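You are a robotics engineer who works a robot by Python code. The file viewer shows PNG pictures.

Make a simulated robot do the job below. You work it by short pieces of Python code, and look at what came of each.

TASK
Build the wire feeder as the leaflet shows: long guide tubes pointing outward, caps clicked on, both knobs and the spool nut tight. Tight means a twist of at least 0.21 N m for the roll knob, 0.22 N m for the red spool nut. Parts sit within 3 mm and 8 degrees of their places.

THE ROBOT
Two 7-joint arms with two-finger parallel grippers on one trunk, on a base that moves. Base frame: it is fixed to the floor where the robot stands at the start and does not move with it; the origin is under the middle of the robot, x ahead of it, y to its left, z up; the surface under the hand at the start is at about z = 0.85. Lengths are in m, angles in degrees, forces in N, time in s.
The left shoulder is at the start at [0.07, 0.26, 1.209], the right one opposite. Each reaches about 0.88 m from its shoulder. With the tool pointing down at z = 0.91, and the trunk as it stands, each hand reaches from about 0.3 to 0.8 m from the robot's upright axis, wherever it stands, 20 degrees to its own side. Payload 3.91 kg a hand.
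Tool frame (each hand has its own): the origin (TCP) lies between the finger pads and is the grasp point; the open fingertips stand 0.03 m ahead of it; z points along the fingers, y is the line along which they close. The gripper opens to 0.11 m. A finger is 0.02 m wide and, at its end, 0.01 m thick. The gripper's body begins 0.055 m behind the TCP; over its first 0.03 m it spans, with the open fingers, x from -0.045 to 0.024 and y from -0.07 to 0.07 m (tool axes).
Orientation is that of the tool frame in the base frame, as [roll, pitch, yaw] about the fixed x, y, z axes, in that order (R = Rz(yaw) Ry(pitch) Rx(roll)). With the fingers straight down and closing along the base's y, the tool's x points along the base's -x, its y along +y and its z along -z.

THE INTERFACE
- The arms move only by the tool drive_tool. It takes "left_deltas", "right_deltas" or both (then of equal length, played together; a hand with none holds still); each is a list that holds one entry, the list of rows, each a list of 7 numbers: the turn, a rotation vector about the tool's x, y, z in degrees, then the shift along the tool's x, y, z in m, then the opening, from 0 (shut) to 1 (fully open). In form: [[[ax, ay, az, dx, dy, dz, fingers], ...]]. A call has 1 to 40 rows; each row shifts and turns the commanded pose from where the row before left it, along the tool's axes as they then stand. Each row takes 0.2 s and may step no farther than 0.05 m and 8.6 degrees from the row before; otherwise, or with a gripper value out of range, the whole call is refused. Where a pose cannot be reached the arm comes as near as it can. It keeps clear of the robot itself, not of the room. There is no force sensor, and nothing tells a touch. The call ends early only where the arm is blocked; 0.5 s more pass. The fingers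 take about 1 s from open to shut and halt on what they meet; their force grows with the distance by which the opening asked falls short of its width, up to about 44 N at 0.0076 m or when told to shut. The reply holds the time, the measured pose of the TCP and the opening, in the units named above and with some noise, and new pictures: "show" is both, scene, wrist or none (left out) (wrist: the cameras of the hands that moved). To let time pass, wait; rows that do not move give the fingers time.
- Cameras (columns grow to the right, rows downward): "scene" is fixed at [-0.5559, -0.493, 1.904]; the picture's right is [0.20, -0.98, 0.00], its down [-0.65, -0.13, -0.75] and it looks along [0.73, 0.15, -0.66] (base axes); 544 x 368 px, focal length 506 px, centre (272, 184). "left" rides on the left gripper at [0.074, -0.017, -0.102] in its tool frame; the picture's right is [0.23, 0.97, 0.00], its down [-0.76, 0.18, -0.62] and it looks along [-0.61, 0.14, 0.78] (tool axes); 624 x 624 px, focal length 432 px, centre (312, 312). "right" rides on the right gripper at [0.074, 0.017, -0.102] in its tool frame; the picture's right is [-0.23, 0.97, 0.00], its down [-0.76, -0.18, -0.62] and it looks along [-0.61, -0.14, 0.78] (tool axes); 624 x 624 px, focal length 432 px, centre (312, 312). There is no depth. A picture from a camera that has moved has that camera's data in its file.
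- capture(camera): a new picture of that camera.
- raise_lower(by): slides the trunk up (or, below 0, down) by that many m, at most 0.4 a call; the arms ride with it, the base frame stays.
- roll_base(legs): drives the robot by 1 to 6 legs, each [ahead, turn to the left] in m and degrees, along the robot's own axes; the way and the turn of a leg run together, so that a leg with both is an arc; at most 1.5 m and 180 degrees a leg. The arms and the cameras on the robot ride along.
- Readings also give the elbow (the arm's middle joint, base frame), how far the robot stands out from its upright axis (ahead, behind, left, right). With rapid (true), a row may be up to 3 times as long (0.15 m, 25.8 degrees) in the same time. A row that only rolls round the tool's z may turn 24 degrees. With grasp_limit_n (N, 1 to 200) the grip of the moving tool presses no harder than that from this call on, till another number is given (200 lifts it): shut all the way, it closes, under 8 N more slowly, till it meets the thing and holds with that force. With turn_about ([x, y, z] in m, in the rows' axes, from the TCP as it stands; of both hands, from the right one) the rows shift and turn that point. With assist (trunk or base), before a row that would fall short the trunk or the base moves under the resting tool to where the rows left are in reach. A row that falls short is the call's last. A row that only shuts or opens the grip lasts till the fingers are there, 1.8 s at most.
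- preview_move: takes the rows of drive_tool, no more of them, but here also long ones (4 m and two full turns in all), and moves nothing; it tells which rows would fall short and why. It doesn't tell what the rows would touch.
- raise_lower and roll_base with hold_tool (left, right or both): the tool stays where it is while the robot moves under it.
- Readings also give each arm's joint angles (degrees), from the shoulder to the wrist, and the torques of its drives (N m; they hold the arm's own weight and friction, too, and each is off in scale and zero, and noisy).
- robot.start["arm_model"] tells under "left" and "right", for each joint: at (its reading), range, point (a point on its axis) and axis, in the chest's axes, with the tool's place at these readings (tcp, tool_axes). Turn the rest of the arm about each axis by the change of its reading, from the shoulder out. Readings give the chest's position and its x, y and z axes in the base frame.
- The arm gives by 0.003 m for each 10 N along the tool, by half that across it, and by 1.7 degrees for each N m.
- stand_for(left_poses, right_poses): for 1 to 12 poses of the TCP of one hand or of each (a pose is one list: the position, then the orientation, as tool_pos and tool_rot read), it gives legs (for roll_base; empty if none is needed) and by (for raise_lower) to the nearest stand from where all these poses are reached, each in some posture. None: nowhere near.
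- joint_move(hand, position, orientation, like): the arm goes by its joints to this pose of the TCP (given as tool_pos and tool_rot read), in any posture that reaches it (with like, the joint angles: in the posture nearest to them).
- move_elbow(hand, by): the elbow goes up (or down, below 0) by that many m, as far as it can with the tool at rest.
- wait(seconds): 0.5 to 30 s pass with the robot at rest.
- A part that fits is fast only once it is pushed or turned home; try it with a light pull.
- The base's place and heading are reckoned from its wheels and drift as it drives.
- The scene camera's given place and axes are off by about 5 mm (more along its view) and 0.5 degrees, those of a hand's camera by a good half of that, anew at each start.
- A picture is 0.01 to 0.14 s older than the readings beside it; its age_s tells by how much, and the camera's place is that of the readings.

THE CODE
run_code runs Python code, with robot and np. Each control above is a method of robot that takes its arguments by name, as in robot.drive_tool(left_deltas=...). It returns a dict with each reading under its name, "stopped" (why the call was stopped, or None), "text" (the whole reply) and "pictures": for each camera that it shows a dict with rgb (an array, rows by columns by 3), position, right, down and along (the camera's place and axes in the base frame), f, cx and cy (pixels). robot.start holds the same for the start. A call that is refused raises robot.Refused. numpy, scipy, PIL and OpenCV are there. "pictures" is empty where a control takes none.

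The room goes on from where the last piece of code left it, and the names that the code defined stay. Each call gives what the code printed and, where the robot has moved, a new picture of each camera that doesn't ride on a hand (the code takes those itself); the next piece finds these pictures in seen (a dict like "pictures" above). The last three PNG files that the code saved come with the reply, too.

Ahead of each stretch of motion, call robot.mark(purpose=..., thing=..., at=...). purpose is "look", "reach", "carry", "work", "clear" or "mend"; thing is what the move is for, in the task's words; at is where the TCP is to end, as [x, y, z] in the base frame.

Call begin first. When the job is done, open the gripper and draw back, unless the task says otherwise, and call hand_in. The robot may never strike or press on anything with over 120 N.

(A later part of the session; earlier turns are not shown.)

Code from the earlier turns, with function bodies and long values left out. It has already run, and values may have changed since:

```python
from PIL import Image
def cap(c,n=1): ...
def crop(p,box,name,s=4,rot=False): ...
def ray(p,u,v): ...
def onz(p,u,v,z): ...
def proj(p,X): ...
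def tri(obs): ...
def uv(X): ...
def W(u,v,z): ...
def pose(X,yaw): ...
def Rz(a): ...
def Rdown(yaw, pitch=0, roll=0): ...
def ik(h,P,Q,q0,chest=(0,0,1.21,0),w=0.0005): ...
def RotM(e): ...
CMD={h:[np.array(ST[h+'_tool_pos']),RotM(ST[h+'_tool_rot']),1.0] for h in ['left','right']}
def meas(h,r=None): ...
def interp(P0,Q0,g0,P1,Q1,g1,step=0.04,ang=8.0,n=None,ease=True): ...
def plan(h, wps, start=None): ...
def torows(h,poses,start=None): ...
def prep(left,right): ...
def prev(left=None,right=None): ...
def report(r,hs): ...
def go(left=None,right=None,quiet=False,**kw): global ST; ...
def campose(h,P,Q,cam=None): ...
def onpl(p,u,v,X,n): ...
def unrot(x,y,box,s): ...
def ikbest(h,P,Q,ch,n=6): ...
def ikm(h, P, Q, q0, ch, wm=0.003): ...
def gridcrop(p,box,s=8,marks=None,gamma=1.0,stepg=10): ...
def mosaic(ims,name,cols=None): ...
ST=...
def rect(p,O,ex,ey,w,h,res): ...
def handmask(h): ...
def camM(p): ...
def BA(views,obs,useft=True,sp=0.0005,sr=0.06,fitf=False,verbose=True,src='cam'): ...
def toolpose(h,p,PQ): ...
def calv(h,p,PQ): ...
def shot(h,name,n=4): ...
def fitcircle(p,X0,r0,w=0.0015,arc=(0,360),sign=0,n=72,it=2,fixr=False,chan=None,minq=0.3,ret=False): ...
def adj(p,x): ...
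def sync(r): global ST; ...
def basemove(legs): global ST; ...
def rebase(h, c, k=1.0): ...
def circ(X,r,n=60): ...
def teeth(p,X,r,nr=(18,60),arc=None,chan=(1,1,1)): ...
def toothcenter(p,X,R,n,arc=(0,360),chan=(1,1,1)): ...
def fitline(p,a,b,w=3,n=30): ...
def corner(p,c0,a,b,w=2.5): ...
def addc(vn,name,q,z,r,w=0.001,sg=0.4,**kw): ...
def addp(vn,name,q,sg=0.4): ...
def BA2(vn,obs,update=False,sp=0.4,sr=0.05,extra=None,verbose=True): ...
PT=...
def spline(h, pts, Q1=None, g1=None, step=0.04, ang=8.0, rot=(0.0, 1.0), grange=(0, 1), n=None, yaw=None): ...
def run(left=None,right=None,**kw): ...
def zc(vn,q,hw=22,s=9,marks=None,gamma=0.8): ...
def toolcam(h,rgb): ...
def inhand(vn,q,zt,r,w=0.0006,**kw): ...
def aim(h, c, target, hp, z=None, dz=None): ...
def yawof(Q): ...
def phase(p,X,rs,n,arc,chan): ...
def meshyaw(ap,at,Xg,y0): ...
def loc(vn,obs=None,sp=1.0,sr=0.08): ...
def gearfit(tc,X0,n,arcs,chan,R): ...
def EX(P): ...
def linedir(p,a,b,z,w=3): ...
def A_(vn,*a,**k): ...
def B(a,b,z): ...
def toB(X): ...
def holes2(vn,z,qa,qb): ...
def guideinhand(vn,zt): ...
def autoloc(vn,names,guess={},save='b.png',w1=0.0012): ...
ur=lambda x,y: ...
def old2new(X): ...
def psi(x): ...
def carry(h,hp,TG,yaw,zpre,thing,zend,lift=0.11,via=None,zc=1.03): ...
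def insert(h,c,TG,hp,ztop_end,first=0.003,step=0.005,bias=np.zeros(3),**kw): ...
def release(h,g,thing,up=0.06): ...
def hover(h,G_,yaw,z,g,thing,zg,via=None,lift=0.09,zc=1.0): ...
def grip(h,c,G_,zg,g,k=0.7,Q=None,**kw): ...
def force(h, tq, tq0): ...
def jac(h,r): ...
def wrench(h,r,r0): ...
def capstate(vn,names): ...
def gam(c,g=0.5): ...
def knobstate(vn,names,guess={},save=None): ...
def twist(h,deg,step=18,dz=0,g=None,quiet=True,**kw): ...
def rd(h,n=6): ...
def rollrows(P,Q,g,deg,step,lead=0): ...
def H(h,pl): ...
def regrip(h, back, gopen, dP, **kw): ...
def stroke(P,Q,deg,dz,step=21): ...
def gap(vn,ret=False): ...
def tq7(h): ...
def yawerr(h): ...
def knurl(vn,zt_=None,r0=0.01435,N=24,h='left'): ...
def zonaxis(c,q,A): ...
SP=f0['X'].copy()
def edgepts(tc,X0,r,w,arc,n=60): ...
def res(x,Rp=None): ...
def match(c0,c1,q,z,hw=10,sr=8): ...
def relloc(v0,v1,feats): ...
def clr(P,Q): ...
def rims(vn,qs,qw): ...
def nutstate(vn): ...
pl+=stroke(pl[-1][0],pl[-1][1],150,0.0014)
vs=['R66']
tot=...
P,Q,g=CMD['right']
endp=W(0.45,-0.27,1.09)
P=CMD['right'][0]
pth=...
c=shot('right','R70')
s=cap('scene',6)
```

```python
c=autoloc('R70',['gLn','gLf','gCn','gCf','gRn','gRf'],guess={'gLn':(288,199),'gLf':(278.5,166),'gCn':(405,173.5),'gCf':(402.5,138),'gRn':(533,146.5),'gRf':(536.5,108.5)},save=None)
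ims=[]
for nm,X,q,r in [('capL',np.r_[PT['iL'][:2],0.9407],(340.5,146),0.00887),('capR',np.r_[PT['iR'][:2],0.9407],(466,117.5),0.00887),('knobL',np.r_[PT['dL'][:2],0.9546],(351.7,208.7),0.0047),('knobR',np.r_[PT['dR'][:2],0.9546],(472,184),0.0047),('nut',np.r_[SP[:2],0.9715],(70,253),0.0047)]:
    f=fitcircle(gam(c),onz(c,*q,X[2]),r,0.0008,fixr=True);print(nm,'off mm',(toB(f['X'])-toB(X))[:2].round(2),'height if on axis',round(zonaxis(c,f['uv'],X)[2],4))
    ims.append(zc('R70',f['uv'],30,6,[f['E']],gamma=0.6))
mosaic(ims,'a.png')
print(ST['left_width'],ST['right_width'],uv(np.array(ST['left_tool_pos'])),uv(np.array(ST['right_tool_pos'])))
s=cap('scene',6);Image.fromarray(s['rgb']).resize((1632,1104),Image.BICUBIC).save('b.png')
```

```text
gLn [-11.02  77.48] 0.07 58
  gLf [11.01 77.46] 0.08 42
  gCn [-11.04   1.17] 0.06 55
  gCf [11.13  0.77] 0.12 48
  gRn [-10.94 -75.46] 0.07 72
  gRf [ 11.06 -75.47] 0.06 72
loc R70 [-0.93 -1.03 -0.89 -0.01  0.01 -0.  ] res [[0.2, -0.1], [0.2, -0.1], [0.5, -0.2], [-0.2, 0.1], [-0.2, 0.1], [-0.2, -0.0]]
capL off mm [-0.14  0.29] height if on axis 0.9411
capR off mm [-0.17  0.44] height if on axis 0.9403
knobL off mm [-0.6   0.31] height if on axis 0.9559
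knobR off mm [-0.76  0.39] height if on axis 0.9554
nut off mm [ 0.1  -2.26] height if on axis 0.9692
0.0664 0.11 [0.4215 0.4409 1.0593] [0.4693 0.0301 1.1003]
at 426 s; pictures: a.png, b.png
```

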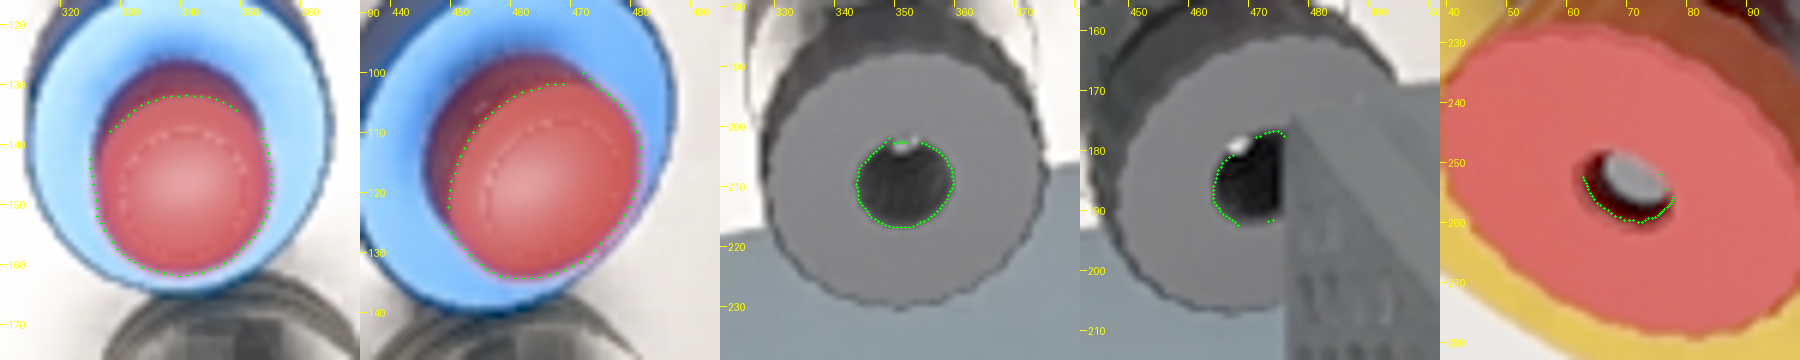

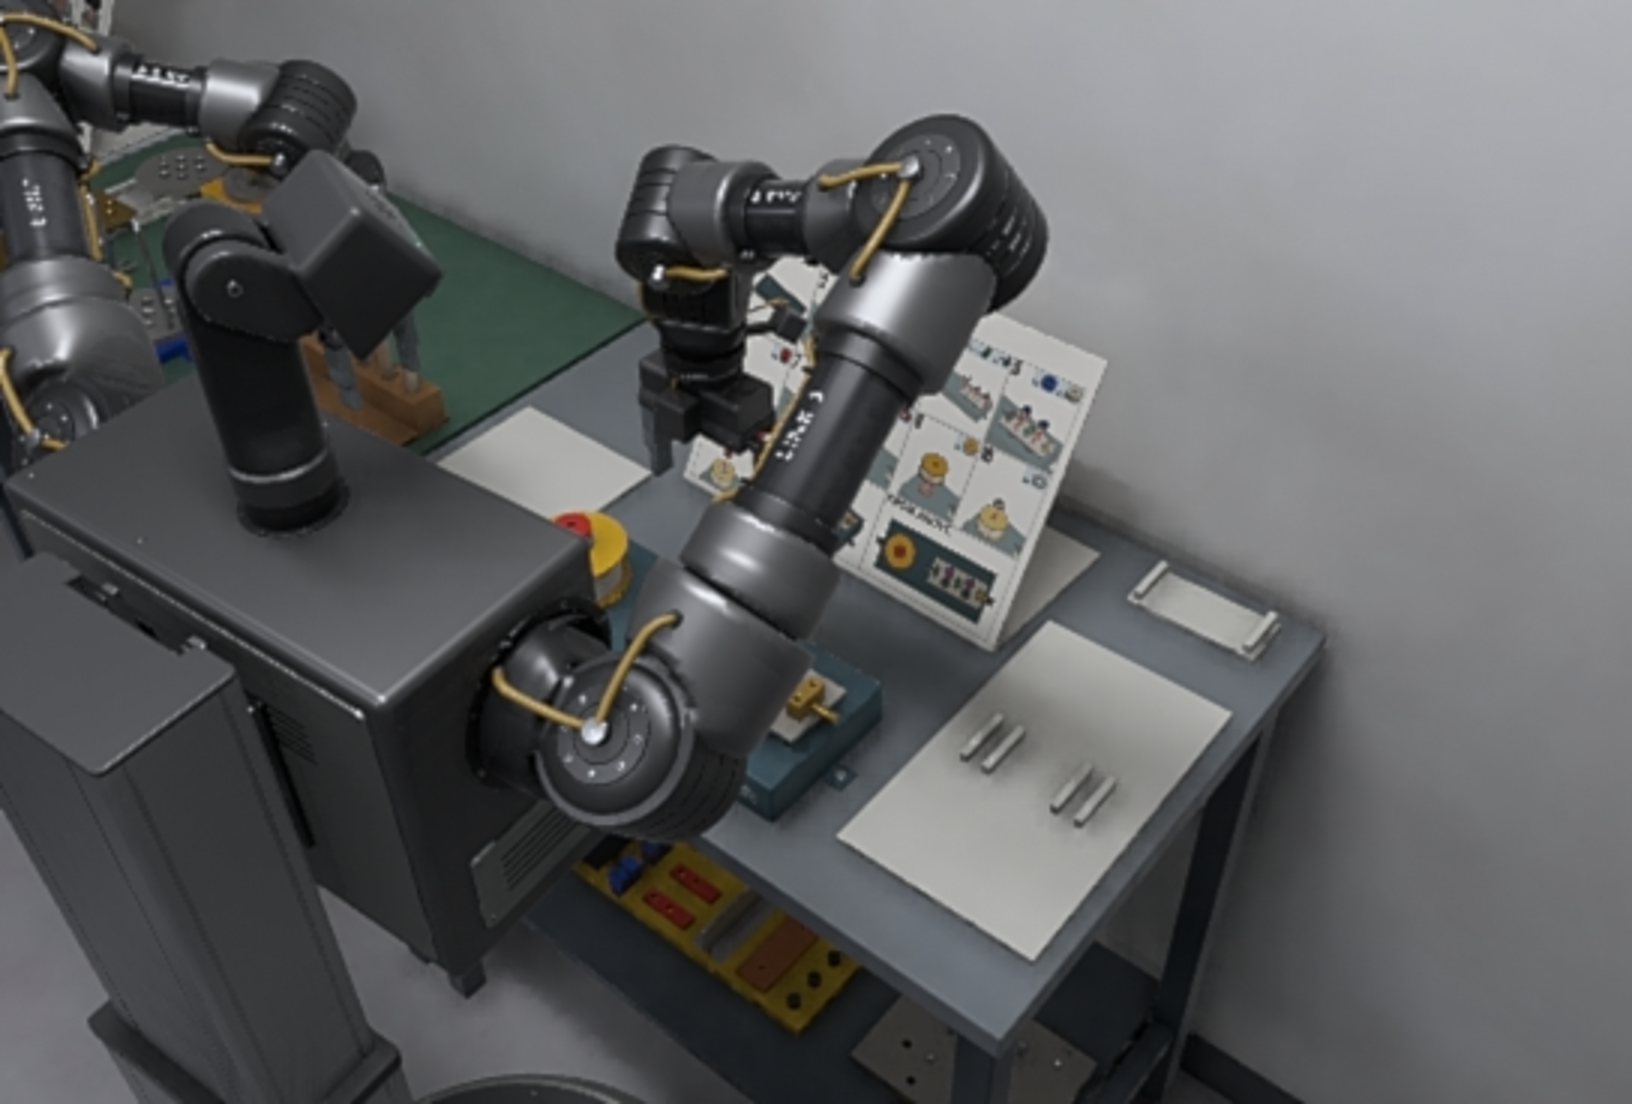

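Request:
hand_in()

```text
Handed in.
```

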